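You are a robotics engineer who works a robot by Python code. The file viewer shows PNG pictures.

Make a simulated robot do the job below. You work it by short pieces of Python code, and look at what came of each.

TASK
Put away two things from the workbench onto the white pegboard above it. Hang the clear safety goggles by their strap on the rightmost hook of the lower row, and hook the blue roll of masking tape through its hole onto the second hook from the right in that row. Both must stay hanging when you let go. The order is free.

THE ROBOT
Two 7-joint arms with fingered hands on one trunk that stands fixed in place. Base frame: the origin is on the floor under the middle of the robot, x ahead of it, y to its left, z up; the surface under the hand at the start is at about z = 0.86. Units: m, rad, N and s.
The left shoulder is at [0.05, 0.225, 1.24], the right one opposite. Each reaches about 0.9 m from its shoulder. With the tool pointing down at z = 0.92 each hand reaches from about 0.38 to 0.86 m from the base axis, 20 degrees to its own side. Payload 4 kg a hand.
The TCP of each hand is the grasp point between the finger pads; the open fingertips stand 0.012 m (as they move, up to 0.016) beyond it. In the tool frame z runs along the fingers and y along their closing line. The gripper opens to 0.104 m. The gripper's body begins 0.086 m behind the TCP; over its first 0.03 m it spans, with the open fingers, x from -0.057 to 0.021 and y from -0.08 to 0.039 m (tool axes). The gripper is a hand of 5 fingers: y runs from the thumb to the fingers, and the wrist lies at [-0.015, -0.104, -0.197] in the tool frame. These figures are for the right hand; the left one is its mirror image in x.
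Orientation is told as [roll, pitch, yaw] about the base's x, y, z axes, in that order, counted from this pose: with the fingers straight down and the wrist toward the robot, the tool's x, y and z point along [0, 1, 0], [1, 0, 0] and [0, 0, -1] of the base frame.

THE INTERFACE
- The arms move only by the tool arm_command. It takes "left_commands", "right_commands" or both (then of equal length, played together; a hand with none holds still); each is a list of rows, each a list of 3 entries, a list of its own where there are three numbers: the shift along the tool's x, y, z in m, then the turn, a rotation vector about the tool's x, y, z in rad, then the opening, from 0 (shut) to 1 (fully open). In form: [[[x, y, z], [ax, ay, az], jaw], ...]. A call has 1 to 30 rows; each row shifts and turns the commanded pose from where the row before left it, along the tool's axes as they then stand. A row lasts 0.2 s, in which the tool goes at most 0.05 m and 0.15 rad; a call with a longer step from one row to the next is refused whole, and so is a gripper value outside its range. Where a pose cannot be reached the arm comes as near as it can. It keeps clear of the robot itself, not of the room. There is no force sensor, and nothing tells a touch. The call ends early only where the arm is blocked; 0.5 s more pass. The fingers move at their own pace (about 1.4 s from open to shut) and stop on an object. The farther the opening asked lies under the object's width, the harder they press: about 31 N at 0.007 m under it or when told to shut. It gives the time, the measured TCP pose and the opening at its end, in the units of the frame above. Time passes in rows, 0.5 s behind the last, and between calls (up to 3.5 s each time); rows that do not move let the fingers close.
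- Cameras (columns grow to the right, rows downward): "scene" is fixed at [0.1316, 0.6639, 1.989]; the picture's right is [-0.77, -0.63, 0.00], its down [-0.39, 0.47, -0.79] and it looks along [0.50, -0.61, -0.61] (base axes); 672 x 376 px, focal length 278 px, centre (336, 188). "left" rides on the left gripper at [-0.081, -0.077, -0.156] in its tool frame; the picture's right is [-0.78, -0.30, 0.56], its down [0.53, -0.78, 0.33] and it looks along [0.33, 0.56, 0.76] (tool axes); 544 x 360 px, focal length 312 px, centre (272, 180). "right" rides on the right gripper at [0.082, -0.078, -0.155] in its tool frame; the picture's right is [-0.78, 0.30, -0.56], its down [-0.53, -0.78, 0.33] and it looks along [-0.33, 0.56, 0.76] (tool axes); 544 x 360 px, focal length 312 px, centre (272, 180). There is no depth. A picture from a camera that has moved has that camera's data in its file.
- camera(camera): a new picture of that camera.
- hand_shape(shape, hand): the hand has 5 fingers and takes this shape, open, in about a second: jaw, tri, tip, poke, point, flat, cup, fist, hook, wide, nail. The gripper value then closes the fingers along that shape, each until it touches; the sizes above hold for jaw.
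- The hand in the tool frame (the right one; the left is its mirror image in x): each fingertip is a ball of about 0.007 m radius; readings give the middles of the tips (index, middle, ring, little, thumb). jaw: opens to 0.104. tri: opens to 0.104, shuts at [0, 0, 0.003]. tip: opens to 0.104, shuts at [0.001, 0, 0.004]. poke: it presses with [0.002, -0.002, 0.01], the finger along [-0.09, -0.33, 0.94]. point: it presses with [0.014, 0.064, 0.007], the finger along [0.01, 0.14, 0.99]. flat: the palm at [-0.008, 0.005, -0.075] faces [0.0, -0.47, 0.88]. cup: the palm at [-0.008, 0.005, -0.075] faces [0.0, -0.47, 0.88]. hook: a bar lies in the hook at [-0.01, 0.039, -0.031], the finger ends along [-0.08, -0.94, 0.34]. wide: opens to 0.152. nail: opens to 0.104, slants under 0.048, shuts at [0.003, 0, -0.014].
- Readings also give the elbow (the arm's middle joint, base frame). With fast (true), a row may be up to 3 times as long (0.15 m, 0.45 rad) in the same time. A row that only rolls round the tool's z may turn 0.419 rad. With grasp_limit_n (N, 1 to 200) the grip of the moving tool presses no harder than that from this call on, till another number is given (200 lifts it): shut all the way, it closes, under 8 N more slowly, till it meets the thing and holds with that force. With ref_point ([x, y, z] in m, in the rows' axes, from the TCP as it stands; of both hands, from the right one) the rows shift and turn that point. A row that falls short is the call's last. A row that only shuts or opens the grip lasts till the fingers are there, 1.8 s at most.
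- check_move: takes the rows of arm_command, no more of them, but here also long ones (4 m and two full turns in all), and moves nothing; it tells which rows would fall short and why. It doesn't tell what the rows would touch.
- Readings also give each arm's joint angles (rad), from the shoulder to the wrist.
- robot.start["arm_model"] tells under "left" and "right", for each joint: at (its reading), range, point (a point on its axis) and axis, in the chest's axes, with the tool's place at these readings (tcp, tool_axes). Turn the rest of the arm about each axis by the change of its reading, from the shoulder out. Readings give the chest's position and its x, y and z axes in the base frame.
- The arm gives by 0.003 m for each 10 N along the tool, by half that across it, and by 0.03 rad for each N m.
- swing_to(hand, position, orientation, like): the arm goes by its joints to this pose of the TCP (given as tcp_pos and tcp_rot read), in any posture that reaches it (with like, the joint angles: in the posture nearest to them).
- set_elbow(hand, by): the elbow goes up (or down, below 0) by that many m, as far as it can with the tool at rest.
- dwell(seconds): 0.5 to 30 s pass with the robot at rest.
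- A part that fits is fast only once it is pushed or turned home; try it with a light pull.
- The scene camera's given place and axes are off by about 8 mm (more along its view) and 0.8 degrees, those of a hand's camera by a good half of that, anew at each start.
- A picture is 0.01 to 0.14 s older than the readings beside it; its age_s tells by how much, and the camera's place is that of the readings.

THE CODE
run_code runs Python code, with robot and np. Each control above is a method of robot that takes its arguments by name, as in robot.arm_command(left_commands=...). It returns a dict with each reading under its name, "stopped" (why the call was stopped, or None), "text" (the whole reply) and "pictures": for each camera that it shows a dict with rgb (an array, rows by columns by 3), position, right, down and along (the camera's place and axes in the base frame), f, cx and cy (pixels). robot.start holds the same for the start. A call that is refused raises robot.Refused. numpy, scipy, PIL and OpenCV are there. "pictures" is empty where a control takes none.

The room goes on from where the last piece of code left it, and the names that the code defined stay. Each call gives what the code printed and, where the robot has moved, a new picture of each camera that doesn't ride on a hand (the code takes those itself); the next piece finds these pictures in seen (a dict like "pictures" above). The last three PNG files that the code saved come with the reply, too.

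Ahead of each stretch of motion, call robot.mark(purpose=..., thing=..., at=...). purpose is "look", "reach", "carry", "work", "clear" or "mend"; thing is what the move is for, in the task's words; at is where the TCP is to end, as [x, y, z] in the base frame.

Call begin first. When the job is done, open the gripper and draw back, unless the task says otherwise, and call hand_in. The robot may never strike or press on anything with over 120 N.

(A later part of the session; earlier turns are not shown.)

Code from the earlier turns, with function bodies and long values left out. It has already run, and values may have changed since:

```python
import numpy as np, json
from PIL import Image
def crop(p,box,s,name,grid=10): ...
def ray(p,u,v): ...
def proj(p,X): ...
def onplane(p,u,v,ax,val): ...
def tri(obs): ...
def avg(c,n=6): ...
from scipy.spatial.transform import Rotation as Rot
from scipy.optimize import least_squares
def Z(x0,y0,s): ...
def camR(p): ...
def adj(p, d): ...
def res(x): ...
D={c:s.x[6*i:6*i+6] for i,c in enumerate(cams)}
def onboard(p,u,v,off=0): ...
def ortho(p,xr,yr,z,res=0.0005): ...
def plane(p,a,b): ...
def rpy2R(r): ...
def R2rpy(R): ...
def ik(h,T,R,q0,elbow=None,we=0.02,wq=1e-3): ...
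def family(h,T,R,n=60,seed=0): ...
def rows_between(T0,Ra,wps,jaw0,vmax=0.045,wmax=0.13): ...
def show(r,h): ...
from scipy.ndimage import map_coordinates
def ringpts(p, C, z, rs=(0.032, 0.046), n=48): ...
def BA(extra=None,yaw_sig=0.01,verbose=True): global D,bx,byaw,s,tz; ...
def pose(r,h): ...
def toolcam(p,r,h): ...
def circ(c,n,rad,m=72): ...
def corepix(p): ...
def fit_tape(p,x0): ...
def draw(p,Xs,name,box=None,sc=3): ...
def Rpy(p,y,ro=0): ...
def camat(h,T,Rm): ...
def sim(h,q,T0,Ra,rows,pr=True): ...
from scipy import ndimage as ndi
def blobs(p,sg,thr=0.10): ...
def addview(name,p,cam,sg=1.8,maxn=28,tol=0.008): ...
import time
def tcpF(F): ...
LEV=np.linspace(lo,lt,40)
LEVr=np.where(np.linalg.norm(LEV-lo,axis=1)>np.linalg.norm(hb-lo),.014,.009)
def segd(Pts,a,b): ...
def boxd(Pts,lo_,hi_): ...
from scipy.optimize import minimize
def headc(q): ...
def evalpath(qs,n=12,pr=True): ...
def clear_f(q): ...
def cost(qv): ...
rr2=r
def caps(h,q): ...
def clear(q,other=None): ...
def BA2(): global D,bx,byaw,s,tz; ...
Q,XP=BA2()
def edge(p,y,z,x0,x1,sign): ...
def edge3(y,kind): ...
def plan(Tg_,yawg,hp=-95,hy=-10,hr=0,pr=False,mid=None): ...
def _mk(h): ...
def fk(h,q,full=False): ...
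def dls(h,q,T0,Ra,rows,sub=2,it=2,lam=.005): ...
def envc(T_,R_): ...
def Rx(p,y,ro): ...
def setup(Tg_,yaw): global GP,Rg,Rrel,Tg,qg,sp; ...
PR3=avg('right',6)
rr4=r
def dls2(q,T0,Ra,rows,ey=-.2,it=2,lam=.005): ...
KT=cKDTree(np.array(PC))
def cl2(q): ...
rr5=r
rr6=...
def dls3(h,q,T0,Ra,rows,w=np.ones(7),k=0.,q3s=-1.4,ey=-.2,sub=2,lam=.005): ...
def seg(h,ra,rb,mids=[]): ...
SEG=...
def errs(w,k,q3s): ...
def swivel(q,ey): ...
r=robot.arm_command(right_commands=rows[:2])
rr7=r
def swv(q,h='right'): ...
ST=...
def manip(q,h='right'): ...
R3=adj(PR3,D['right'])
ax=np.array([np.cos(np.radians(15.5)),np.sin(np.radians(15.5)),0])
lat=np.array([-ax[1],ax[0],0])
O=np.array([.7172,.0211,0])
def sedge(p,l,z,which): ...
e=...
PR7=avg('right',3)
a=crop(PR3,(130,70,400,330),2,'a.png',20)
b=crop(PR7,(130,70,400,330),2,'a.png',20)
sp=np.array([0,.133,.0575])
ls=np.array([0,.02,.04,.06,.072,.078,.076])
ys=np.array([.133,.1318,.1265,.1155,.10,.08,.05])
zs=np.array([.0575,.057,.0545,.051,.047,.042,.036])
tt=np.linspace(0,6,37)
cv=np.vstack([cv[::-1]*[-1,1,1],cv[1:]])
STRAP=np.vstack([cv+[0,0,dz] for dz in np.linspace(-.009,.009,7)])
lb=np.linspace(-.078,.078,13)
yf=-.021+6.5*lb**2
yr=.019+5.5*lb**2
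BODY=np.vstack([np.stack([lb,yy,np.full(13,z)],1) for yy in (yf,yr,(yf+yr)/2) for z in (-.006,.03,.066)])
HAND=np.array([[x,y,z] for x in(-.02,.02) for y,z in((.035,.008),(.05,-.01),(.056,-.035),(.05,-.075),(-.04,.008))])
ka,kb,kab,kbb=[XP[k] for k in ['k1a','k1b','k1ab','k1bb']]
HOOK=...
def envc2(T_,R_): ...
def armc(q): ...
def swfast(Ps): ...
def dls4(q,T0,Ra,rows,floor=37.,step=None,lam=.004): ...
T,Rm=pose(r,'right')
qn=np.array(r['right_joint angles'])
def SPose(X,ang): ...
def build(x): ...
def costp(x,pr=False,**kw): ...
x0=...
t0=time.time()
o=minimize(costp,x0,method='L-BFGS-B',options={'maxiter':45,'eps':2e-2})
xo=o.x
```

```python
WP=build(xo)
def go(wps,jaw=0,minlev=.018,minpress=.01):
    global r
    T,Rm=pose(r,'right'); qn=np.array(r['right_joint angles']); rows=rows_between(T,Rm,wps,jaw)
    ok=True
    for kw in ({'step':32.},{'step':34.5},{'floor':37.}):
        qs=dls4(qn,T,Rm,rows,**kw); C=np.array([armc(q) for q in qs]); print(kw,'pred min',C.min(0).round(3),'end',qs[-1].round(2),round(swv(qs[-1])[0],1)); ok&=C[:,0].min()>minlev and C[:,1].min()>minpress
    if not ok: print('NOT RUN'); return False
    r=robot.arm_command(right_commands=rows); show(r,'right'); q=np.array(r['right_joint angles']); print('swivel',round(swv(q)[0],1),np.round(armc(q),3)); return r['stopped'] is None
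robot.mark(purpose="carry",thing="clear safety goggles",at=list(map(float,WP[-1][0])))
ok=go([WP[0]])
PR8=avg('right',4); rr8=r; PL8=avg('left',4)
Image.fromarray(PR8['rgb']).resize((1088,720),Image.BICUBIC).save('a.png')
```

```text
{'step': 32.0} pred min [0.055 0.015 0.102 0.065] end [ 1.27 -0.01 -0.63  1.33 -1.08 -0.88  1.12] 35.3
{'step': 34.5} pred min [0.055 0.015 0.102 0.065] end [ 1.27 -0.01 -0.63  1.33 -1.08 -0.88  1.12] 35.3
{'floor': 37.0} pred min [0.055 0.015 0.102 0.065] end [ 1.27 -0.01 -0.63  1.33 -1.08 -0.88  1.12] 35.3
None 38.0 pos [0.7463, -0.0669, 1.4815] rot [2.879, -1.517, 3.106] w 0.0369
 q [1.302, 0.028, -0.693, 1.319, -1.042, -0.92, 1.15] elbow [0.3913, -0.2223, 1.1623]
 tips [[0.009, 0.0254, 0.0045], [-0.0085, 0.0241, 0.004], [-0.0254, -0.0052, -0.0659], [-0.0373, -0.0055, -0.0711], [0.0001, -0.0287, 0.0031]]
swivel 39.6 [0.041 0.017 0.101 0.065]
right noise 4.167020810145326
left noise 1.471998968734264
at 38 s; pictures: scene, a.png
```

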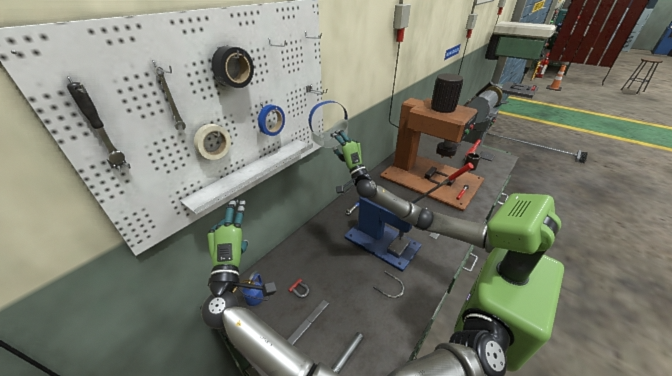

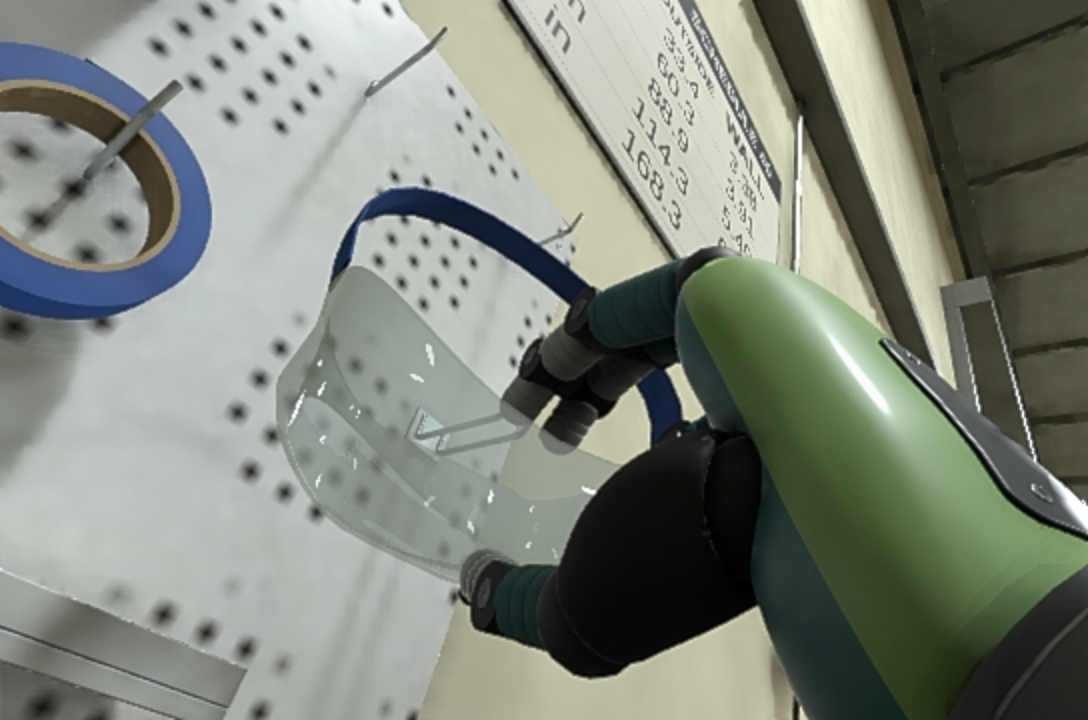

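```python
Ta,Ra=pose(rr7,'right'); rw=rows_between(Ta,Ra,[WP[0]],0)
print('plain',[round(swv(q)[0],1) for q in dls4(rr7['right_joint angles'],Ta,Ra,rw,floor=-99)],[round(swv(q)[0],1) for q in dls3('right',rr7['right_joint angles'],Ta,Ra,rw,ey=None)])
print('step',[round(swv(q)[0],1) for q in dls4(rr7['right_joint angles'],Ta,Ra,rw,step=32.)])
T,Rm=pose(r,'right'); qn=np.array(r['right_joint angles'])
rows=rows_between(T,Rm,WP[1:],0)
for kw in ({'floor':-99},{'step':32.},{'step':40.},{'floor':90}):
    print(kw); 
    for q in dls4(qn,T,Rm,rows,**kw): print('  ',q.round(2),round(swv(q)[0],1),round(swv(q)[1],3),fk('right',q,True)[2][3].round(3),np.round(armc(q),3))
```

```text
plain [np.float64(23.9), np.float64(20.5), np.float64(18.6)] [np.float64(24.1), np.float64(21.1), np.float64(20.1)]
step [np.float64(29.1), np.float64(31.4), np.float64(35.3)]
{'floor': -99}
   [ 1.33  0.03 -0.69  1.24 -1.1  -0.9   1.24] 39.7 0.182 [ 0.394 -0.223  1.171] [0.036 0.022 0.088 0.061]
   [ 1.36  0.03 -0.69  1.16 -1.17 -0.88  1.34] 40.1 0.17 [ 0.396 -0.223  1.182] [0.031 0.028 0.075 0.063]
   [ 1.4   0.03 -0.7   1.07 -1.24 -0.87  1.46] 40.7 0.156 [ 0.398 -0.222  1.195] [0.026 0.036 0.065 0.07 ]
   [ 1.43  0.02 -0.71  0.96 -1.31 -0.88  1.59] 41.5 0.14 [ 0.399 -0.221  1.206] [0.024 0.044 0.052 0.064]
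   [ 1.47  0.01 -0.73  0.84 -1.38 -0.89  1.73] 42.7 0.12 [ 0.4   -0.216  1.22 ] [0.024 0.055 0.04  0.058]
   [ 1.52 -0.01 -0.76  0.68 -1.45 -0.91  1.89] 44.4 0.095 [ 0.4   -0.208  1.238] [0.028 0.072 0.032 0.053]
   [ 1.56 -0.01 -0.8   0.57 -1.49 -0.85  2.02] 46.9 0.076 [ 0.4   -0.209  1.25 ] [0.026 0.083 0.018 0.042]
   [ 1.62 -0.03 -0.87  0.39 -1.56 -0.79  2.22] 50.9 0.047 [ 0.398 -0.2    1.27 ] [0.033 0.103 0.008 0.024]
   [ 1.6  -0.01 -0.91  0.38 -1.6  -0.79  2.32] 53.1 0.045 [ 0.399 -0.207  1.262] [0.027 0.094 0.003 0.021]
   [ 1.59  0.   -0.97  0.34 -1.65 -0.79  2.45] 55.8 0.038 [ 0.4   -0.21   1.258] [ 0.024  0.09  -0.002  0.017]
{'step': 32.0}
   [ 1.33  0.03 -0.69  1.24 -1.1  -0.9   1.24] 39.7 0.182 [ 0.394 -0.223  1.171] [0.036 0.022 0.088 0.061]
   [ 1.36  0.03 -0.69  1.16 -1.17 -0.88  1.34] 40.1 0.17 [ 0.396 -0.223  1.182] [0.031 0.028 0.075 0.063]
   [ 1.4   0.03 -0.7   1.07 -1.24 -0.87  1.46] 40.7 0.156 [ 0.398 -0.222  1.195] [0.026 0.036 0.065 0.07 ]
   [ 1.43  0.02 -0.71  0.96 -1.31 -0.88  1.59] 41.5 0.14 [ 0.399 -0.221  1.206] [0.024 0.044 0.052 0.064]
   [ 1.47  0.01 -0.73  0.84 -1.38 -0.89  1.73] 42.7 0.12 [ 0.4   -0.216  1.22 ] [0.024 0.055 0.04  0.058]
   [ 1.52 -0.01 -0.76  0.68 -1.45 -0.91  1.89] 44.4 0.095 [ 0.4   -0.208  1.238] [0.028 0.072 0.032 0.053]
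   [ 1.56 -0.01 -0.8   0.57 -1.49 -0.85  2.02] 46.9 0.076 [ 0.4   -0.209  1.25 ] [0.026 0.083 0.018 0.042]
   [ 1.62 -0.03 -0.87  0.39 -1.56 -0.79  2.22] 50.9 0.047 [ 0.398 -0.2    1.27 ] [0.033 0.103 0.008 0.024]
   [ 1.6  -0.01 -0.91  0.38 -1.6  -0.79  2.32] 53.1 0.045 [ 0.399 -0.207  1.262] [0.027 0.094 0.003 0.021]
   [ 1.59  0.   -0.97  0.34 -1.65 -0.79  2.45] 55.8 0.038 [ 0.4   -0.21   1.258] [ 0.024  0.09  -0.002  0.017]
{'step': 40.0}
   [ 1.36  0.07 -0.77  1.24 -1.05 -0.95  1.28] 44.9 0.182 [ 0.396 -0.235  1.182] [0.022 0.028 0.088 0.061]
   [ 1.39  0.07 -0.77  1.16 -1.11 -0.93  1.37] 45.1 0.17 [ 0.397 -0.234  1.192] [0.018 0.034 0.075 0.063]
   [ 1.43  0.06 -0.77  1.07 -1.18 -0.91  1.48] 45.5 0.156 [ 0.399 -0.232  1.203] [0.015 0.042 0.065 0.07 ]
   [ 1.45  0.05 -0.78  0.96 -1.25 -0.91  1.6 ] 46.1 0.14 [ 0.4   -0.229  1.213] [0.014 0.049 0.052 0.064]
   [ 1.49  0.04 -0.8   0.84 -1.32 -0.92  1.74] 47.1 0.12 [ 0.4   -0.223  1.226] [0.016 0.06  0.04  0.058]
   [ 1.54  0.01 -0.83  0.68 -1.38 -0.93  1.89] 48.5 0.095 [ 0.4   -0.213  1.243] [0.023 0.075 0.032 0.053]
   [ 1.57  0.01 -0.87  0.57 -1.42 -0.87  2.02] 50.9 0.076 [ 0.4   -0.212  1.254] [0.022 0.086 0.018 0.042]
   [ 1.63 -0.02 -0.94  0.39 -1.49 -0.81  2.22] 54.7 0.047 [ 0.398 -0.202  1.272] [0.031 0.104 0.008 0.024]
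   [ 1.61  0.   -0.98  0.38 -1.53 -0.8   2.32] 56.8 0.045 [ 0.399 -0.209  1.265] [0.025 0.096 0.003 0.021]
   [ 1.6   0.01 -1.03  0.34 -1.58 -0.8   2.45] 59.4 0.038 [ 0.4   -0.211  1.26 ] [ 0.023  0.092 -0.002  0.017]
{'floor': 90}
   [ 1.36  0.07 -0.77  1.24 -1.05 -0.95  1.28] 44.9 0.182 [ 0.396 -0.235  1.182] [0.022 0.028 0.088 0.061]
   [ 1.43  0.1  -0.84  1.16 -1.06 -0.97  1.4 ] 50.2 0.17 [ 0.398 -0.245  1.203] [0.006 0.042 0.075 0.063]
   [ 1.49  0.12 -0.93  1.07 -1.06 -1.    1.53] 55.7 0.156 [ 0.399 -0.25   1.224] [-0.007  0.059  0.065  0.07 ]
   [ 1.55  0.12 -1.02  0.96 -1.05 -1.03  1.66] 61.1 0.14 [ 0.4   -0.251  1.242] [-0.013  0.074  0.052  0.064]
   [ 1.6   0.11 -1.12  0.84 -1.04 -1.05  1.81] 66.6 0.12 [ 0.399 -0.246  1.259] [-0.012  0.09   0.04   0.058]
   [ 1.66  0.08 -1.23  0.68 -1.02 -1.07  1.95] 72.4 0.095 [ 0.399 -0.233  1.276] [-0.     0.106  0.032  0.053]
   [ 1.69  0.07 -1.35  0.57 -0.99 -1.    2.09] 79.2 0.076 [ 0.397 -0.229  1.287] [0.004 0.117 0.018 0.042]
   [ 1.73  0.02 -1.49  0.39 -0.97 -0.91  2.27] 86.9 0.047 [ 0.396 -0.211  1.296] [0.021 0.127 0.008 0.024]
   [ 1.71  0.03 -1.55  0.38 -0.99 -0.91  2.37] 90.0 0.045 [ 0.397 -0.217  1.289] [0.016 0.119 0.003 0.021]
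   [ 1.69  0.03 -1.59  0.34 -1.05 -0.89  2.49] 91.9 0.038 [ 0.398 -0.217  1.281] [ 0.016  0.111 -0.002  0.017]
at 38 s; pictures: none, as the robot has not moved
```

```python
def dls4(q,T0,Ra,rows,floor=37.,step=None,lam=.004,rate=.12):
    q=np.array(q,float);T_=np.array(T0,float);R_=Ra.copy();out=[]
    for d,rv,j in rows:
        T_=T_+R_@np.array(d);R_=R_@Rot.from_rotvec(rv).as_matrix()
        for it in range(4):
            t,rr,Ps,As=fk('right',q,True); E=R_@rr.T
            e=np.r_[T_-t,.15*(E[2,1]-E[1,2]),.15*(E[0,2]-E[2,0]),.15*(E[1,0]-E[0,1])]
            J=np.vstack([np.cross(As,t-Ps).T,.3*As.T]); dq=J.T@np.linalg.solve(J@J.T+lam**2*np.eye(6),e)
            if it==2:
                a,u,v=swfast(Ps); need=np.clip(np.radians(floor)-a,0,rate)
                if need>0:
                    n=np.linalg.svd(J)[2][-1]; a2=swfast(fk('right',q+1e-3*n,True)[2])[0]; dq=dq+n*need*1e-3/(a2-a)
            q=q+dq
        out.append(q)
    return out
def build(x):
    w=[(x[:3]/300,Rx(*x[3:6]),0,3)]; yo=-.1795+x[15]/300
    return w+[SPose([.855+x[17]/300,yo+x[18]/300,1.640+x[16]/300],x[6:9])+(0,2),SPose([.899,yo,1.638],x[9:12])+(0,2),SPose([.910,yo,1.6045],x[12:15])+(0,2)]
def costp(x,pr=False,floor=90):
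    W_=build(x); rows=rows_between(T,Rm,W_,0); qs=np.array(dls4(qn,T,Rm,rows,floor=floor)); C=np.array([armc(q) for q in qs])
    D_=np.array([w[0] for w in rows]);W=np.array([w[1] for w in rows]); dq=np.diff(np.vstack([qn,qs]),axis=0)
    c_=(D_**2).sum()*15+(W**2).sum()*1.5+(dq**2).sum()*.2
    c_+=3000*((np.maximum(np.array([.025,.016])-C[:,:2],0)**2).sum()+3*(np.maximum(.009-C[:-2,2],0)**2).sum()+(np.maximum(.018-C[:,3],0)**2).sum()+.02*(np.maximum(.32-qs[:,3],0)**2).sum()+(np.maximum(np.linalg.norm(D_,axis=1)-.046,0)**2).sum()+.1*(np.maximum(np.linalg.norm(W,axis=1)-.14,0)**2).sum())
    c_+=1e5*sum(np.sum((fk('right',qs[i])[0]-w[0])**2) for i,w in zip((2,4,6,8),W_))
    c_+=((x[12]+99)/10)**2*.2+(x[13]/10)**2*.2+(x[14]/6)**2*.2+(x[15]/3)**2*.1+(x[18]/3)**2*.05+(x[17]/3)**2*.02
    if pr:
        for q,cc,w in zip(qs,C,rows): F=fk('right',q,True); print(F[0].round(3),q.round(2),'E',F[2][3].round(3),'W',F[2][5].round(2),round(swv(q)[0]),np.round(cc,3),round(np.linalg.norm(w[0]),3),round(np.linalg.norm(w[1]),2))
    return c_
x0=np.r_[.82*300,-.08*300,1.52*300,-100,-28,8, -103,-26,10, -101,-17,6, -102,-12,4, 1.5,3,0,0]
t0=time.time(); o=minimize(costp,x0,method='L-BFGS-B',options={'maxiter':50,'eps':2e-2}); xo=o.x; print(o.fun,time.time()-t0,xo[:3]/300,xo[3:]); costp(xo,True); print(); costp(xo,True,-99)
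```

```text
0.6940641313280591 64.7981321811676 [ 0.8141 -0.0836  1.5176] [ -99.2106  -26.1314    7.1581 -102.4854  -25.4939    9.9333 -101.671
  -16.9997    5.0136 -103.124   -10.2224    3.5312    1.7871    3.0387
    0.146     0.201 ]
[ 0.769 -0.072  1.494] [ 1.41  0.03 -0.8   1.15 -1.09 -0.98  1.34] E [ 0.398 -0.222  1.196] W [ 0.59 -0.02  1.37] 47 [0.025 0.037 0.084 0.051] 0.026 0.07
[ 0.792 -0.078  1.506] [ 1.52  0.01 -0.92  0.94 -1.11 -1.04  1.52] E [ 0.4   -0.213  1.234] W [ 0.62 -0.01  1.38] 55 [0.024 0.068 0.07  0.049] 0.026 0.07
[ 0.814 -0.084  1.518] [ 1.64 -0.07 -1.06  0.65 -1.11 -1.08  1.73] E [ 0.397 -0.185  1.274] W [ 0.65 -0.01  1.38] 63 [0.048 0.111 0.058 0.047] 0.026 0.07
[ 0.827 -0.112  1.514] [ 1.67 -0.03 -1.2   0.59 -1.04 -1.09  1.87] E [ 0.397 -0.197  1.284] W [ 0.67 -0.04  1.37] 71 [0.035 0.116 0.044 0.048] 0.031 0.04
[ 0.84 -0.14  1.51] [ 1.71 -0.01 -1.34  0.48 -0.99 -1.09  2.04] E [ 0.396 -0.2    1.292] W [ 0.69 -0.06  1.36] 79 [0.031 0.124 0.033 0.049] 0.031 0.04
[ 0.857 -0.147  1.503] [ 1.73  0.   -1.49  0.43 -0.91 -1.02  2.16] E [ 0.395 -0.205  1.299] W [ 0.7  -0.09  1.36] 87 [0.026 0.13  0.02  0.036] 0.019 0.08
[ 0.874 -0.154  1.497] [ 1.74 -0.02 -1.54  0.32 -0.96 -0.91  2.31] E [ 0.395 -0.199  1.298] W [ 0.71 -0.11  1.35] 90 [0.033 0.131 0.009 0.022] 0.019 0.08
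[ 0.88  -0.157  1.479] [ 1.71  0.01 -1.58  0.33 -1.   -0.9   2.41] E [ 0.397 -0.209  1.29 ] W [ 0.71 -0.12  1.33] 92 [0.024 0.12  0.004 0.019] 0.019 0.06
[ 0.886 -0.161  1.462] [ 1.69  0.02 -1.63  0.29 -1.06 -0.89  2.55] E [ 0.398 -0.211  1.281] W [ 0.72 -0.14  1.31] 94 [ 0.022  0.111 -0.002  0.016] 0.019 0.06

[ 0.769 -0.072  1.494] [ 1.36 -0.01 -0.7   1.15 -1.17 -0.92  1.3 ] E [ 0.396 -0.208  1.183] W [ 0.59 -0.02  1.37] 40 [0.043 0.032 0.084 0.051] 0.026 0.07
[ 0.792 -0.078  1.506] [ 1.44 -0.06 -0.72  0.94 -1.29 -0.94  1.48] E [ 0.398 -0.191  1.211] W [ 0.62 -0.01  1.38] 41 [0.049 0.055 0.07  0.049] 0.026 0.07
[ 0.814 -0.084  1.518] [ 1.56 -0.13 -0.75  0.65 -1.4  -0.98  1.69] E [ 0.395 -0.166  1.251] W [ 0.65 -0.01  1.38] 44 [0.068 0.097 0.058 0.047] 0.026 0.07
[ 0.827 -0.112  1.514] [ 1.57 -0.09 -0.78  0.59 -1.45 -0.97  1.83] E [ 0.397 -0.178  1.254] W [ 0.67 -0.04  1.37] 46 [0.056 0.095 0.044 0.048] 0.031 0.04
[ 0.84 -0.14  1.51] [ 1.6  -0.08 -0.81  0.48 -1.5  -0.96  1.99] E [ 0.397 -0.184  1.263] W [ 0.69 -0.06  1.36] 47 [0.049 0.101 0.033 0.049] 0.031 0.04
[ 0.857 -0.147  1.503] [ 1.61 -0.05 -0.84  0.43 -1.52 -0.88  2.1 ] E [ 0.398 -0.192  1.267] W [ 0.7  -0.09  1.36] 49 [0.042 0.102 0.02  0.036] 0.019 0.08
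[ 0.874 -0.154  1.497] [ 1.65 -0.05 -0.9   0.32 -1.57 -0.81  2.26] E [ 0.397 -0.191  1.278] W [ 0.71 -0.11  1.35] 53 [0.041 0.113 0.009 0.022] 0.019 0.08
[ 0.88  -0.157  1.479] [ 1.62 -0.02 -0.95  0.33 -1.61 -0.8   2.38] E [ 0.399 -0.202  1.268] W [ 0.71 -0.12  1.33] 55 [0.032 0.101 0.004 0.019] 0.019 0.06
[ 0.886 -0.161  1.462] [ 1.61 -0.01 -1.01  0.29 -1.67 -0.8   2.53] E [ 0.399 -0.206  1.263] W [ 0.72 -0.14  1.31] 58 [ 0.028  0.095 -0.002  0.016] 0.019 0.06
at 38 s; pictures: none, as the robot has not moved
```

```python
WP=build(xo)
def go(wps,jaw=0,minlev=.016,minpress=.012):
    global r
    T,Rm=pose(r,'right'); qn=np.array(r['right_joint angles']); rows=rows_between(T,Rm,wps,jaw)
    ok=True
    for fl in (-99,90):
        qs=dls4(qn,T,Rm,rows,floor=fl); C=np.array([armc(q) for q in qs]); print(fl,'pred min',C.min(0).round(3),'end',qs[-1].round(2),round(swv(qs[-1])[0],1)); ok&=C[:,0].min()>minlev and C[:,1].min()>minpress
    ck=robot.check_move(right_commands=rows)['text']; ok&='every row is in reach' in ck
    if not ok: print('NOT RUN',ck); return False
    r=robot.arm_command(right_commands=rows); show(r,'right'); q=np.array(r['right_joint angles']); print('swivel',round(swv(q)[0],1),np.round(armc(q),3)); return r['stopped'] is None
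robot.mark(purpose="carry",thing="clear safety goggles",at=list(map(float,WP[-1][0])))
ok=go(WP[:2])
def look():
    global PRx,PLx,PSx
    PRx=avg('right',4); PLx=avg('left',5); PSx=avg('scene',2); T,Rm=pose(r,'right')
    Sw=T+np.vstack([cv[::2]+[0,0,-.009],cv[::2]+[0,0,.009]])@Rm.T
    print('strap crown',T+Rm@sp)
    cs=dict(Q['scene']);cs['rgb']=PSx['rgb']
    draw(adj(PRx,D['right']),[Sw,HOOK[::2]],'a.png',(130,50,380,290),4)
    draw(adj(PLx,D['left']),[Sw,HOOK[::2]],'b.png',(400,40,530,190),7)
    draw(cs,[Sw],'c.png',(280,65,360,145),11)
look(); PR9,PL9,rr9=PRx,PLx,r
```

```text
-99 pred min [0.043 0.032 0.033 0.047] end [ 1.6  -0.08 -0.81  0.48 -1.5  -0.96  1.99] 47.4
90 pred min [0.024 0.037 0.033 0.047] end [ 1.71 -0.01 -1.34  0.48 -0.99 -1.09  2.04] 79.0
None 39.5 pos [0.8391, -0.141, 1.5092] rot [2.483, -1.294, -2.908] w 0.0369
 q [1.653, -0.021, -1.115, 0.508, -1.189, -1.042, 1.991] elbow [0.3981, -0.2024, 1.2784]
 tips [[0.009, 0.0254, 0.0045], [-0.0085, 0.0241, 0.004], [-0.0254, -0.0052, -0.0659], [-0.0373, -0.0055, -0.0711], [0.0001, -0.0287, 0.0031]]
swivel 65.7 [0.033 0.11  0.034 0.049]
right noise 4.087177210197948
left noise 5.6224817704650025
scene noise 0.4005805946048632
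strap crown [ 0.8544 -0.1735  1.6496]
at 39 s; pictures: scene, a.png, b.png, c.png
```

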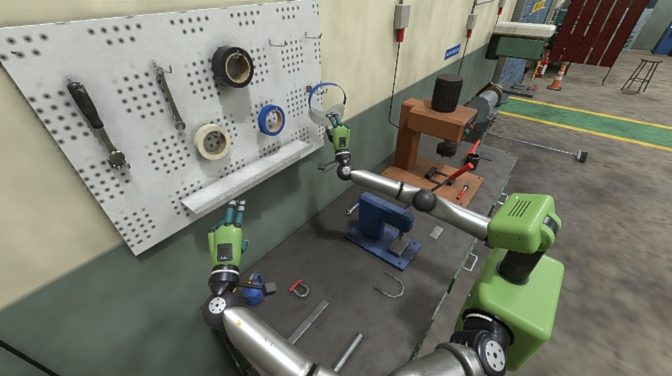

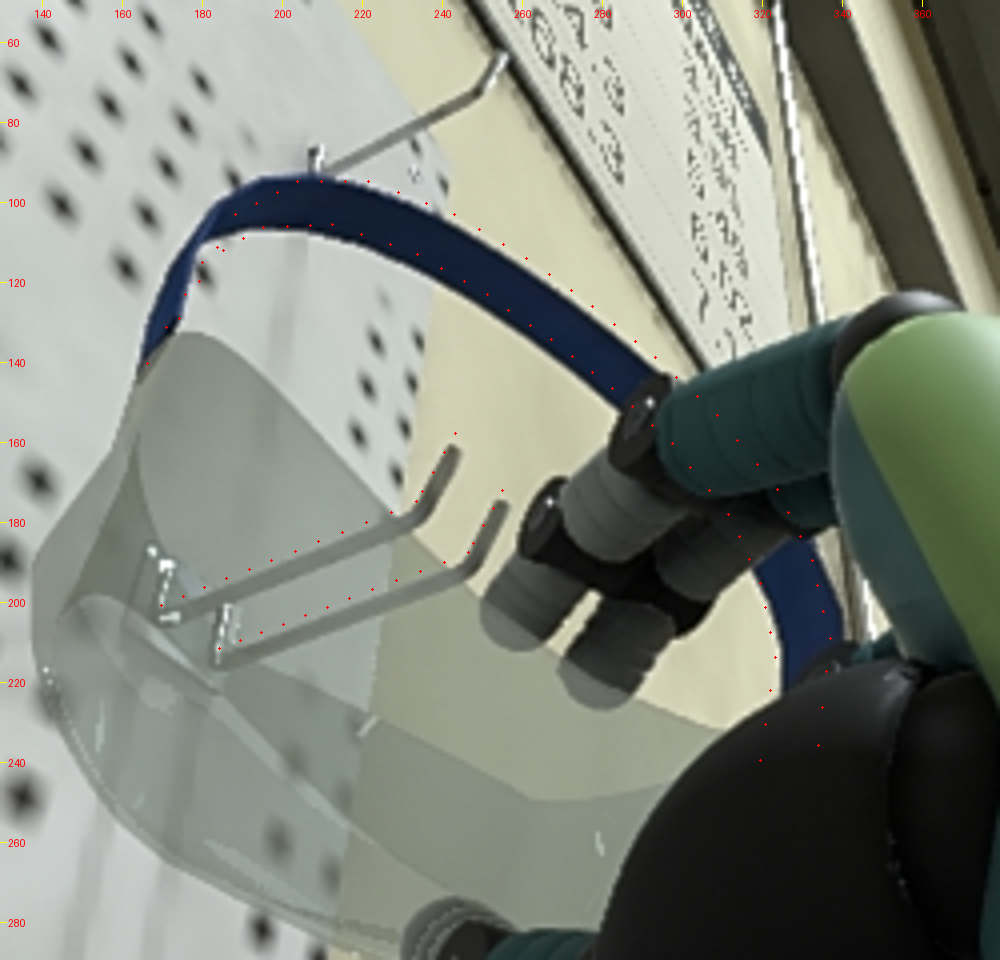

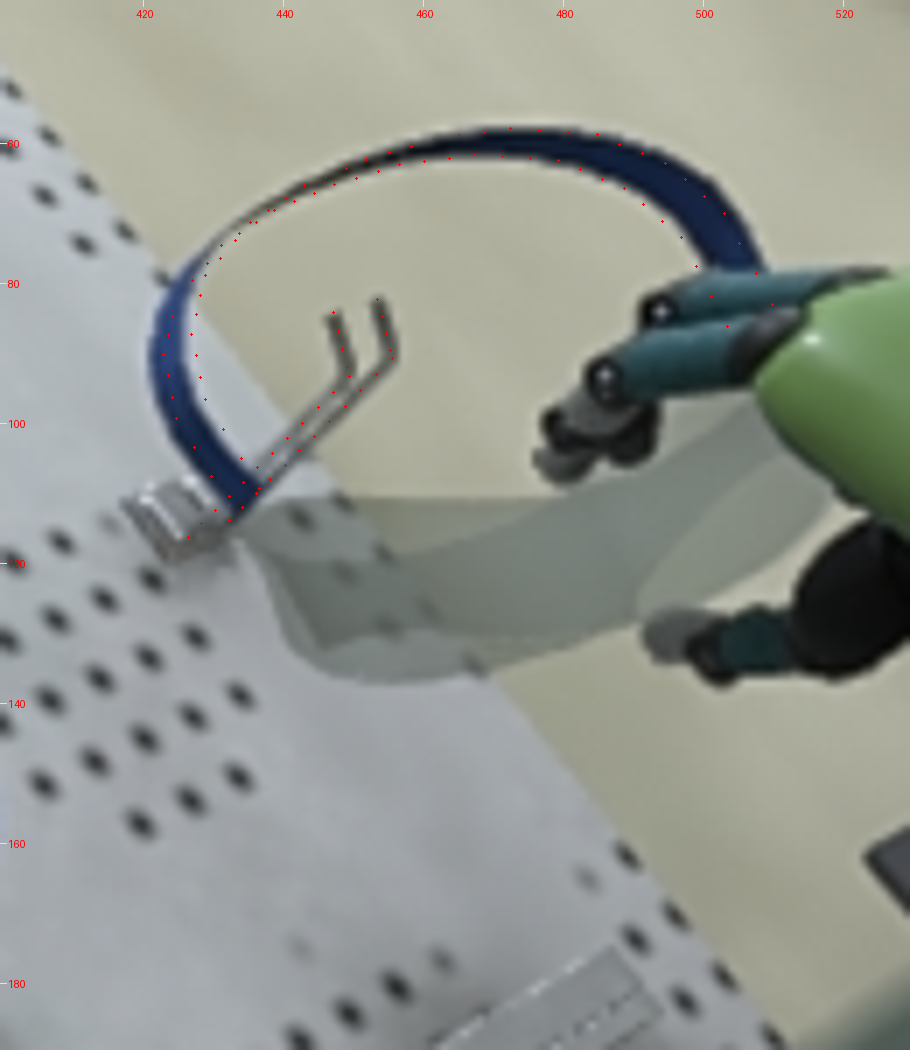

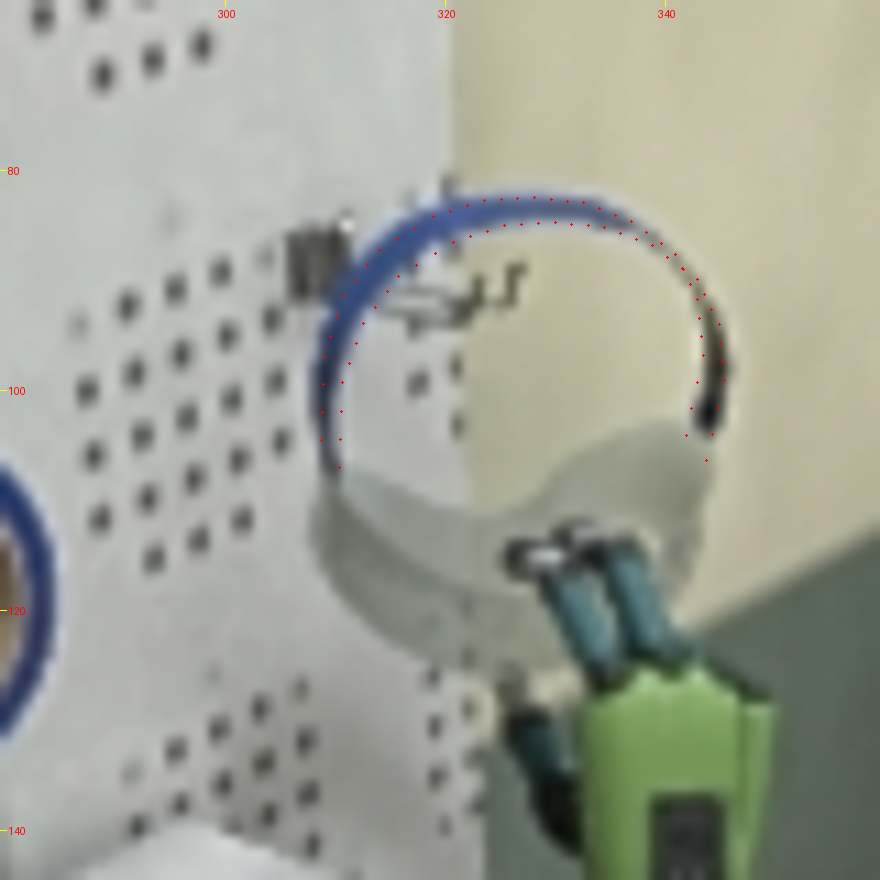

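```python
yo=-.175
Wt=[SPose([.899,yo,1.638],xo[9:12])+(0,3),SPose([.907,yo,1.615],(-102.5,-12.5,4))+(0,2),SPose([.909,yo,1.6055],(-102.5,-10.5,3.5))+(0,1)]
ok=go(Wt); look(); rr10=r
```

```text
-99 pred min [ 0.009  0.097 -0.002  0.018] end [ 1.63  0.05 -1.27  0.39 -1.35 -0.83  2.45] 73.3
90 pred min [ 0.007  0.112 -0.002  0.018] end [ 1.69  0.06 -1.61  0.39 -1.03 -0.9   2.48] 92.8
NOT RUN every row is in reach
right fingertips at the last pose, as now bent (base frame): [[0.884, -0.153, 1.49], [0.881, -0.17, 1.488], [0.818, -0.173, 1.443], [0.811, -0.184, 1.441], [0.894, -0.16, 1.436]]
right noise 7.312945524560728
left noise 2.8747639299188994
scene noise 0.39947903474332996
strap crown [ 0.8544 -0.1735  1.6496]
at 39 s; pictures: scene, a.png, b.png, c.png
```

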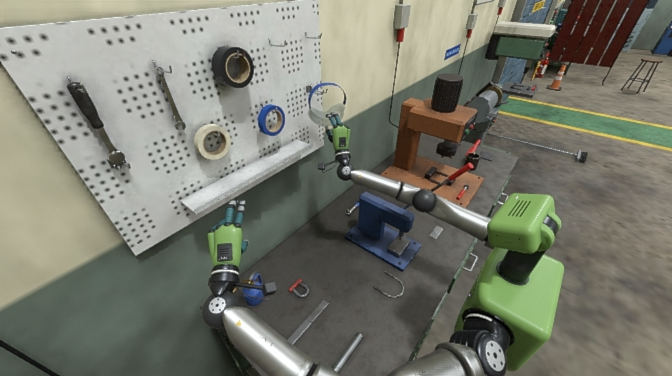

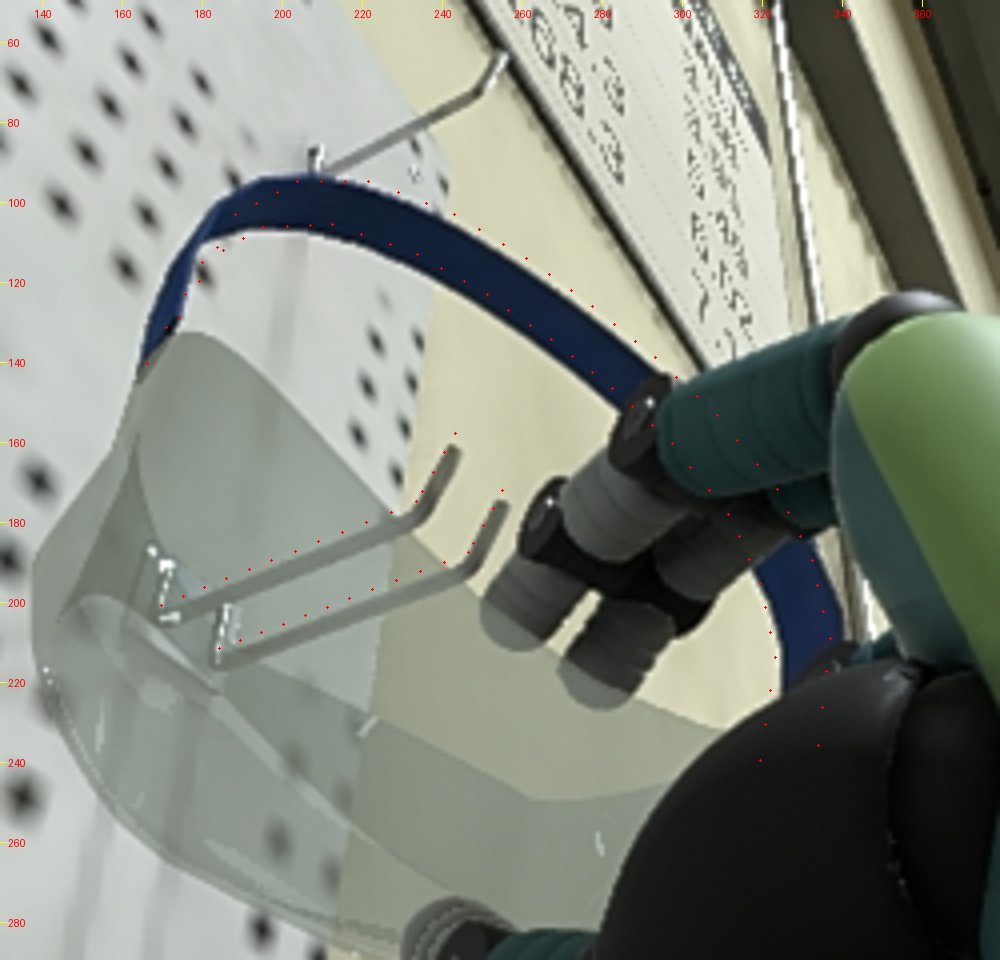

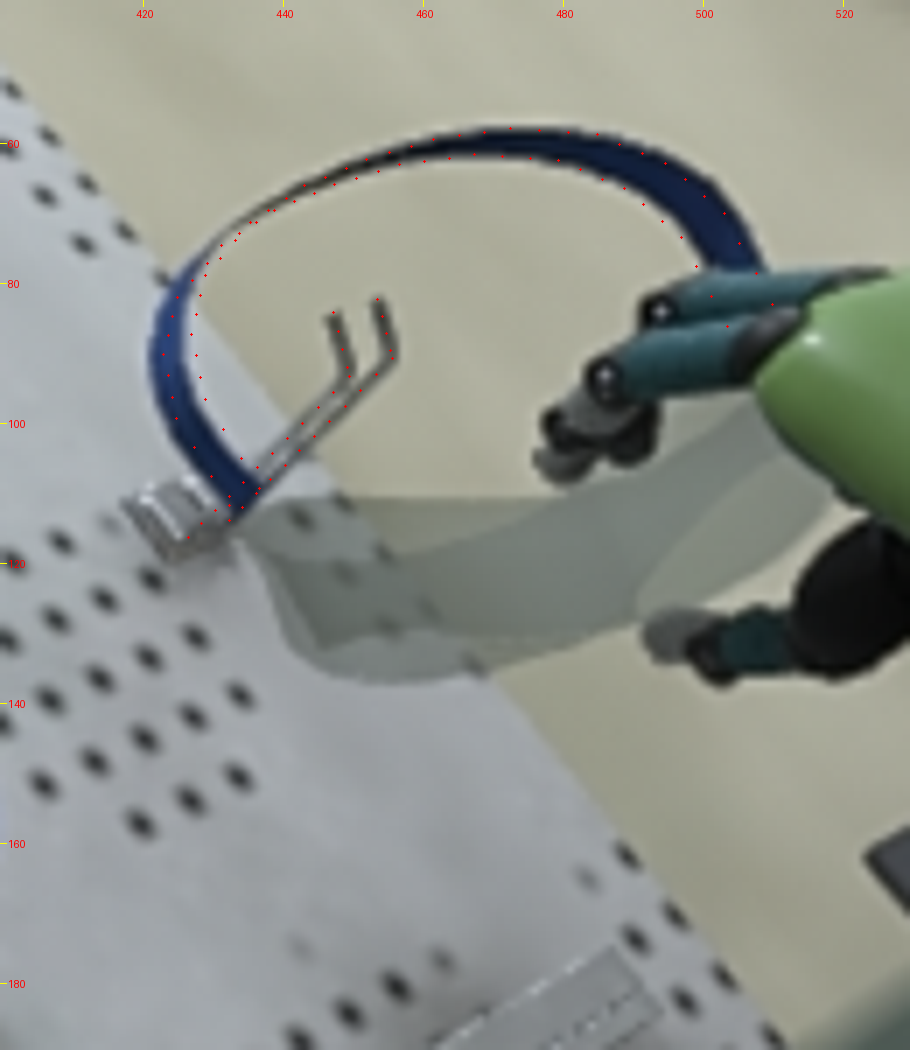

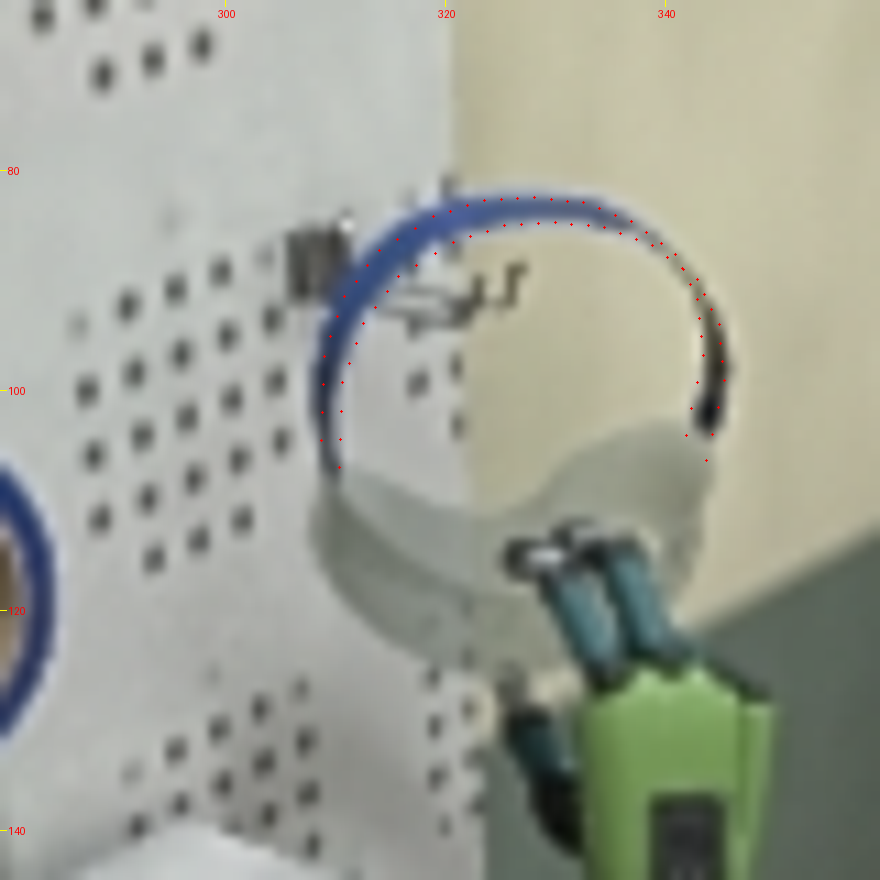

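```python
sp=np.array([0,.1325,.060]); cv=cv+[0,0,.0025]; STRAP=np.vstack([cv+[0,0,dz] for dz in np.linspace(-.008,.009,7)])
zb_=.067-np.clip(abs(lb)-.045,0,1)**2*12; zt_=-.006+np.clip(abs(lb)-.045,0,1)**2*14
BODY=np.vstack([np.stack([lb,yy,z],1) for yy in (yf,yr,(yf+yr)/2) for z in (zt_,np.full(13,.03),zb_)])
T,Rm=pose(r,'right'); qn=np.array(r['right_joint angles'])
print('model-vs-reading',fk('right',qn)[0]-T)
def build(x):
    yo=-.1795+x[9]/300; xf=.910+x[10]/300
    return [SPose([.900,yo,1.637],x[0:3])+(0,3),SPose([xf-.001,yo,1.617],x[3:6])+(0,1),SPose([xf,yo,1.6045],x[6:9])+(0,1)]
def costp(x,pr=False,floor=90,dx=-.002):
    W_=[(w[0]+[dx,0,0],)+w[1:] for w in build(x)]; rows=rows_between(T,Rm,W_,0); qs=np.array(dls4(qn,T,Rm,rows,floor=floor)); C=np.array([armc(q) for q in qs])
    D_=np.array([w[0] for w in rows]);W=np.array([w[1] for w in rows]); dq=np.diff(np.vstack([qn,qs]),axis=0)
    c_=(D_**2).sum()*15+(W**2).sum()*3+(dq**2).sum()*.2
    c_+=3000*((np.maximum(.026-C[:,0],0)**2).sum()+3*(np.maximum(.008-C[:-2,2],0)**2).sum()+3*(np.maximum(.016-C[:,3],0)**2).sum()+.1*(np.maximum(.38-qs[:,3],0)**2).sum())
    c_+=((x[6]+100)/10)**2*.2+(x[7]/10)**2*.1+(x[8]/6)**2*.1+(x[9]/3)**2*.1+(x[10]/1.5)**2*.1
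    if pr:
        for q,cc,w in zip(qs,C,rows): F=fk('right',q,True); print(F[0].round(3),q.round(2),'E',F[2][3].round(3),'W',F[2][5].round(3),round(swv(q)[0]),np.round(cc,3),round(np.linalg.norm(w[0]),3),round(np.linalg.norm(w[1]),2))
    return c_
o=minimize(costp,np.r_[-101,-19,7,-101,-17,7,-101,-16,6,2,0],method='L-BFGS-B',options={'maxiter':50,'eps':2e-2}); xo2=o.x; print(o.fun,xo2); costp(xo2,True); print(); costp(xo2,True,90,0); print(); costp(xo2,True,-99,.001)
```

```text
model-vs-reading [-0.0001  0.0003  0.0008]
7.524574616076751 [-101.1184  -18.983     6.9704 -101.1312  -18.2874    7.015  -100.9908
  -15.9958    5.9955    1.9966    0.0169]
[ 0.85  -0.143  1.505] [ 1.69 -0.02 -1.25  0.45 -1.09 -1.02  2.07] E [ 0.397 -0.199  1.286] W [ 0.693 -0.074  1.36 ] 73 [0.033 0.119 0.023 0.046] 0.012 0.04
[ 0.861 -0.145  1.501] [ 1.72 -0.03 -1.39  0.37 -1.   -0.98  2.17] E [ 0.395 -0.193  1.294] W [ 0.7   -0.083  1.358] 81 [0.038 0.127 0.015 0.036] 0.012 0.04
[ 0.872 -0.147  1.496] [ 1.74 -0.08 -1.54  0.23 -0.93 -0.92  2.3 ] E [ 0.392 -0.176  1.299] W [ 0.707 -0.093  1.355] 90 [0.054 0.137 0.008 0.025] 0.012 0.04
[ 0.872 -0.149  1.479] [ 1.71 -0.01 -1.53  0.36 -0.92 -0.97  2.27] E [ 0.396 -0.2    1.29 ] W [ 0.706 -0.097  1.338] 89 [ 0.032  0.122 -0.001  0.026] 0.022 0.01
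[ 0.879 -0.15   1.464] [ 1.69 -0.01 -1.56  0.34 -0.95 -0.94  2.34] E [ 0.397 -0.2    1.283] W [ 0.711 -0.106  1.323] 91 [ 0.032  0.115 -0.002  0.019] 0.013 0.04

[ 0.851 -0.143  1.505] [ 1.69 -0.02 -1.25  0.44 -1.1  -1.02  2.08] E [ 0.396 -0.197  1.287] W [ 0.694 -0.074  1.36 ] 73 [0.034 0.12  0.023 0.045] 0.012 0.04
[ 0.862 -0.145  1.501] [ 1.72 -0.05 -1.39  0.34 -1.01 -0.98  2.19] E [ 0.394 -0.188  1.295] W [ 0.701 -0.083  1.358] 82 [0.043 0.13  0.015 0.034] 0.012 0.04
[ 0.873 -0.147  1.497] [ 1.74 -0.12 -1.55  0.16 -0.94 -0.9   2.34] E [ 0.39  -0.164  1.299] W [ 0.708 -0.093  1.355] 90 [0.065 0.142 0.008 0.024] 0.012 0.04
[ 0.876 -0.148  1.478] [ 1.72 -0.16 -1.68  0.06 -0.87 -0.89  2.43] E [ 0.389 -0.149  1.288] W [ 0.711 -0.096  1.337] -82 [0.079 0.138 0.001 0.021] 0.022 0.01
[ 0.881 -0.15   1.464] [ 1.69 -0.19 -1.85 -0.04 -0.8  -0.84  2.55] E [ 0.388 -0.139  1.275] W [ 0.713 -0.106  1.323] -73 [ 0.091  0.132 -0.001  0.017] 0.013 0.04

[ 0.851 -0.143  1.505] [ 1.67 -0.04 -1.13  0.43 -1.21 -0.99  2.07] E [ 0.397 -0.194  1.281] W [ 0.694 -0.074  1.36 ] 67 [0.038 0.115 0.023 0.045] 0.013 0.04
[ 0.863 -0.145  1.501] [ 1.69 -0.07 -1.16  0.32 -1.24 -0.94  2.18] E [ 0.395 -0.183  1.288] W [ 0.702 -0.083  1.358] 68 [0.048 0.124 0.015 0.034] 0.013 0.04
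[ 0.872 -0.148  1.498] [ 1.74 -0.19 -1.35  0.02 -1.19 -0.86  2.42] E [ 0.384 -0.141  1.303] W [ 0.707 -0.094  1.356] -101 [0.086 0.156 0.009 0.025] 0.013 0.04
[ 0.875 -0.15   1.479] [ 1.69 -0.06 -1.33  0.26 -1.15 -0.92  2.3 ] E [ 0.395 -0.183  1.285] W [ 0.71  -0.097  1.337] 77 [0.049 0.121 0.    0.022] 0.022 0.01
[ 0.882 -0.15   1.464] [ 1.67 -0.06 -1.36  0.23 -1.18 -0.89  2.39] E [ 0.396 -0.183  1.279] W [ 0.714 -0.106  1.323] 79 [ 0.049  0.116 -0.002  0.016] 0.013 0.04
at 39 s; pictures: none, as the robot has not moved
```

```python
_T,_R,_Ps,_=fk('right',qn,True); Wt_=_R.T@(_Ps[5]-_T); SH=_Ps[1]; print(Wt_,np.linalg.norm(_Ps[5]-SH))
def solveW(X,pt,wy,d,ro):
    def f(a):
        R_=Rx(a[0],a[1],ro); W=np.array(X)-R_@pt+R_@Wt_; return [W[1]-wy,np.linalg.norm(W-SH)-d]
    a=least_squares(f,[-100,-18]).x; R_=Rx(a[0],a[1],ro); return np.array(X)-R_@pt,R_,a
Wt=[]
for X,wy,ro,n_ in [([.900,-.173,1.637],-.088,7,3),([.908,-.173,1.620],-.097,6.5,1),([.909,-.173,1.6045],-.102,6,1)]:
    T_,R_,a=solveW(X,sp,wy,.6745,ro); print(T_,a); Wt.append((T_,R_,0,n_))
Tf,Rf=Wt[-1][:2]
Wr=[]
for back,up,left,wy,d in [(.012,.003,0,-.092,.672),(.028,.008,.002,-.075,.670),(.06,.016,.02,-.04,.66),(.11,.02,.06,.0,.645)]:
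    X=Tf-back*Rf[:,2]+up*Rf[:,1]+left*Rf[:,0]; T_,R_,a=solveW(X,np.zeros(3),wy,d,6); print(T_,a); Wr.append((T_,R_,0))
for fl,dx in ((90,0),(90,-.002),(-99,0)):
    rows=rows_between(T,Rm,[(w[0]+[dx,0,0],)+w[1:] for w in Wt+Wr],0); print(fl,dx)
    for q,w in zip(dls4(qn,T,Rm,rows,floor=fl),rows): F=fk('right',q,True); print(F[0].round(3),q.round(2),'E',F[2][3].round(3),round(swv(q)[0]),np.round(armc(q),3),round(np.linalg.norm(w[0]),3),round(np.linalg.norm(w[1]),2))
```

```text
[-0.0151 -0.1045 -0.1973] 0.6682167187400799
[ 0.8683 -0.1448  1.4979] [-98.7985 -19.2557]
[ 0.8752 -0.1471  1.4807] [-98.8588 -17.2949]
[ 0.8777 -0.1491  1.4645] [-99.7237 -16.7876]
[ 0.8658 -0.1458  1.4654] [-102.1134  -19.7459]
[ 0.8503 -0.1396  1.4678] [-104.3567  -24.4779]
[ 0.8234 -0.1137  1.4721] [-105.3263  -28.4266]
[ 0.7863 -0.0614  1.4717] [-110.2809  -25.9864]
90 0
[ 0.849 -0.142  1.505] [ 1.68 -0.01 -1.24  0.48 -1.08 -1.02  2.04] E [ 0.397 -0.203  1.286] 73 [0.029 0.117 0.023 0.047] 0.011 0.04
[ 0.859 -0.144  1.502] [ 1.71 -0.01 -1.36  0.45 -0.97 -0.99  2.09] E [ 0.396 -0.203  1.294] 80 [0.028 0.125 0.015 0.037] 0.011 0.04
[ 0.868 -0.145  1.498] [ 1.74 -0.01 -1.49  0.4  -0.87 -0.95  2.16] E [ 0.394 -0.201  1.301] 87 [0.031 0.133 0.008 0.028] 0.011 0.04
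[ 0.875 -0.147  1.481] [ 1.73  0.   -1.54  0.4  -0.86 -0.94  2.23] E [ 0.396 -0.206  1.295] 90 [0.026 0.126 0.005 0.022] 0.019 0.03
[ 0.878 -0.149  1.464] [ 1.7   0.01 -1.56  0.4  -0.9  -0.96  2.27] E [ 0.397 -0.208  1.286] 91 [ 0.024  0.116 -0.002  0.02 ] 0.017 0.02
[ 0.866 -0.146  1.465] [ 1.69  0.02 -1.57  0.45 -0.9  -1.04  2.22] E [ 0.398 -0.211  1.283] 91 [ 0.022  0.113 -0.003  0.031] 0.012 0.07
[ 0.85  -0.14   1.468] [ 1.69  0.01 -1.56  0.48 -0.9  -1.14  2.13] E [ 0.398 -0.207  1.281] 91 [0.025 0.112 0.006 0.042] 0.017 0.09
[ 0.823 -0.114  1.472] [ 1.69  0.02 -1.55  0.62 -0.88 -1.26  1.96] E [ 0.398 -0.21   1.281] 90 [0.022 0.112 0.043 0.028] 0.038 0.07
[ 0.805 -0.088  1.472] [ 1.68  0.02 -1.56  0.71 -0.9  -1.32  1.94] E [ 0.398 -0.213  1.279] 91 [0.02  0.109 0.077 0.037] 0.032 0.05
[ 0.786 -0.061  1.472] [ 1.68  0.02 -1.57  0.77 -0.93 -1.37  1.92] E [ 0.398 -0.211  1.278] 92 [0.021 0.108 0.111 0.043] 0.032 0.05
90 -0.002
[ 0.848 -0.142  1.505] [ 1.68 -0.01 -1.23  0.49 -1.08 -1.02  2.03] E [ 0.397 -0.204  1.285] 73 [0.028 0.116 0.023 0.047] 0.01 0.04
[ 0.857 -0.144  1.502] [ 1.71  0.   -1.36  0.47 -0.97 -0.99  2.08] E [ 0.396 -0.207  1.293] 80 [0.025 0.124 0.015 0.039] 0.01 0.04
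[ 0.866 -0.145  1.498] [ 1.74  0.01 -1.48  0.44 -0.86 -0.96  2.14] E [ 0.395 -0.207  1.301] 87 [0.025 0.131 0.008 0.03 ] 0.01 0.04
[ 0.873 -0.147  1.481] [ 1.73  0.02 -1.54  0.44 -0.85 -0.95  2.21] E [ 0.396 -0.212  1.295] 90 [0.02  0.125 0.003 0.024] 0.019 0.03
[ 0.876 -0.149  1.464] [ 1.7   0.03 -1.56  0.44 -0.88 -0.97  2.25] E [ 0.397 -0.215  1.286] 91 [ 0.018  0.116 -0.002  0.022] 0.017 0.02
[ 0.864 -0.146  1.465] [ 1.69  0.03 -1.57  0.48 -0.89 -1.05  2.2 ] E [ 0.398 -0.216  1.283] 91 [ 0.016  0.113 -0.002  0.033] 0.012 0.07
[ 0.848 -0.14   1.468] [ 1.69  0.02 -1.57  0.51 -0.89 -1.15  2.11] E [ 0.398 -0.212  1.281] 91 [0.02  0.111 0.008 0.042] 0.017 0.09
[ 0.821 -0.114  1.472] [ 1.69  0.03 -1.55  0.64 -0.87 -1.27  1.95] E [ 0.398 -0.214  1.281] 91 [0.019 0.112 0.045 0.029] 0.038 0.07
[ 0.803 -0.088  1.472] [ 1.68  0.03 -1.56  0.73 -0.89 -1.33  1.93] E [ 0.398 -0.216  1.279] 92 [0.017 0.11  0.079 0.039] 0.032 0.05
[ 0.784 -0.061  1.472] [ 1.68  0.03 -1.58  0.79 -0.92 -1.38  1.91] E [ 0.398 -0.214  1.278] 92 [0.019 0.108 0.113 0.044] 0.032 0.05
-99 0
[ 0.849 -0.142  1.505] [ 1.66 -0.02 -1.12  0.48 -1.19 -0.99  2.03] E [ 0.398 -0.2    1.279] 66 [0.033 0.111 0.023 0.047] 0.011 0.04
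[ 0.859 -0.144  1.502] [ 1.66 -0.02 -1.13  0.45 -1.19 -0.94  2.06] E [ 0.397 -0.199  1.281] 66 [0.033 0.114 0.015 0.037] 0.011 0.04
[ 0.868 -0.145  1.498] [ 1.68 -0.03 -1.14  0.4  -1.19 -0.88  2.11] E [ 0.396 -0.196  1.285] 67 [0.036 0.118 0.008 0.028] 0.011 0.04
[ 0.875 -0.147  1.481] [ 1.65 -0.01 -1.16  0.4  -1.22 -0.87  2.18] E [ 0.398 -0.201  1.277] 68 [0.031 0.109 0.005 0.022] 0.019 0.03
[ 0.878 -0.149  1.464] [ 1.63 -0.01 -1.18  0.4  -1.25 -0.89  2.23] E [ 0.399 -0.205  1.268] 69 [ 0.029  0.1   -0.002  0.02 ] 0.017 0.02
[ 0.866 -0.146  1.465] [ 1.61  0.   -1.18  0.45 -1.25 -0.96  2.17] E [ 0.399 -0.207  1.262] 69 [ 0.027  0.094 -0.003  0.031] 0.012 0.07
[ 0.85  -0.14   1.468] [ 1.6  -0.01 -1.18  0.48 -1.26 -1.05  2.08] E [ 0.399 -0.203  1.257] 68 [0.031 0.09  0.006 0.042] 0.017 0.09
[ 0.823 -0.114  1.472] [ 1.57 -0.01 -1.16  0.62 -1.24 -1.15  1.89] E [ 0.4   -0.203  1.248] 67 [0.032 0.082 0.043 0.028] 0.038 0.07
[ 0.805 -0.088  1.472] [ 1.55 -0.01 -1.17  0.71 -1.26 -1.19  1.86] E [ 0.4   -0.205  1.24 ] 68 [0.031 0.074 0.077 0.037] 0.032 0.05
[ 0.786 -0.061  1.472] [ 1.53 -0.01 -1.19  0.77 -1.28 -1.23  1.84] E [ 0.4   -0.203  1.234] 69 [0.034 0.069 0.111 0.043] 0.032 0.05
at 39 s; pictures: none, as the robot has not moved
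```

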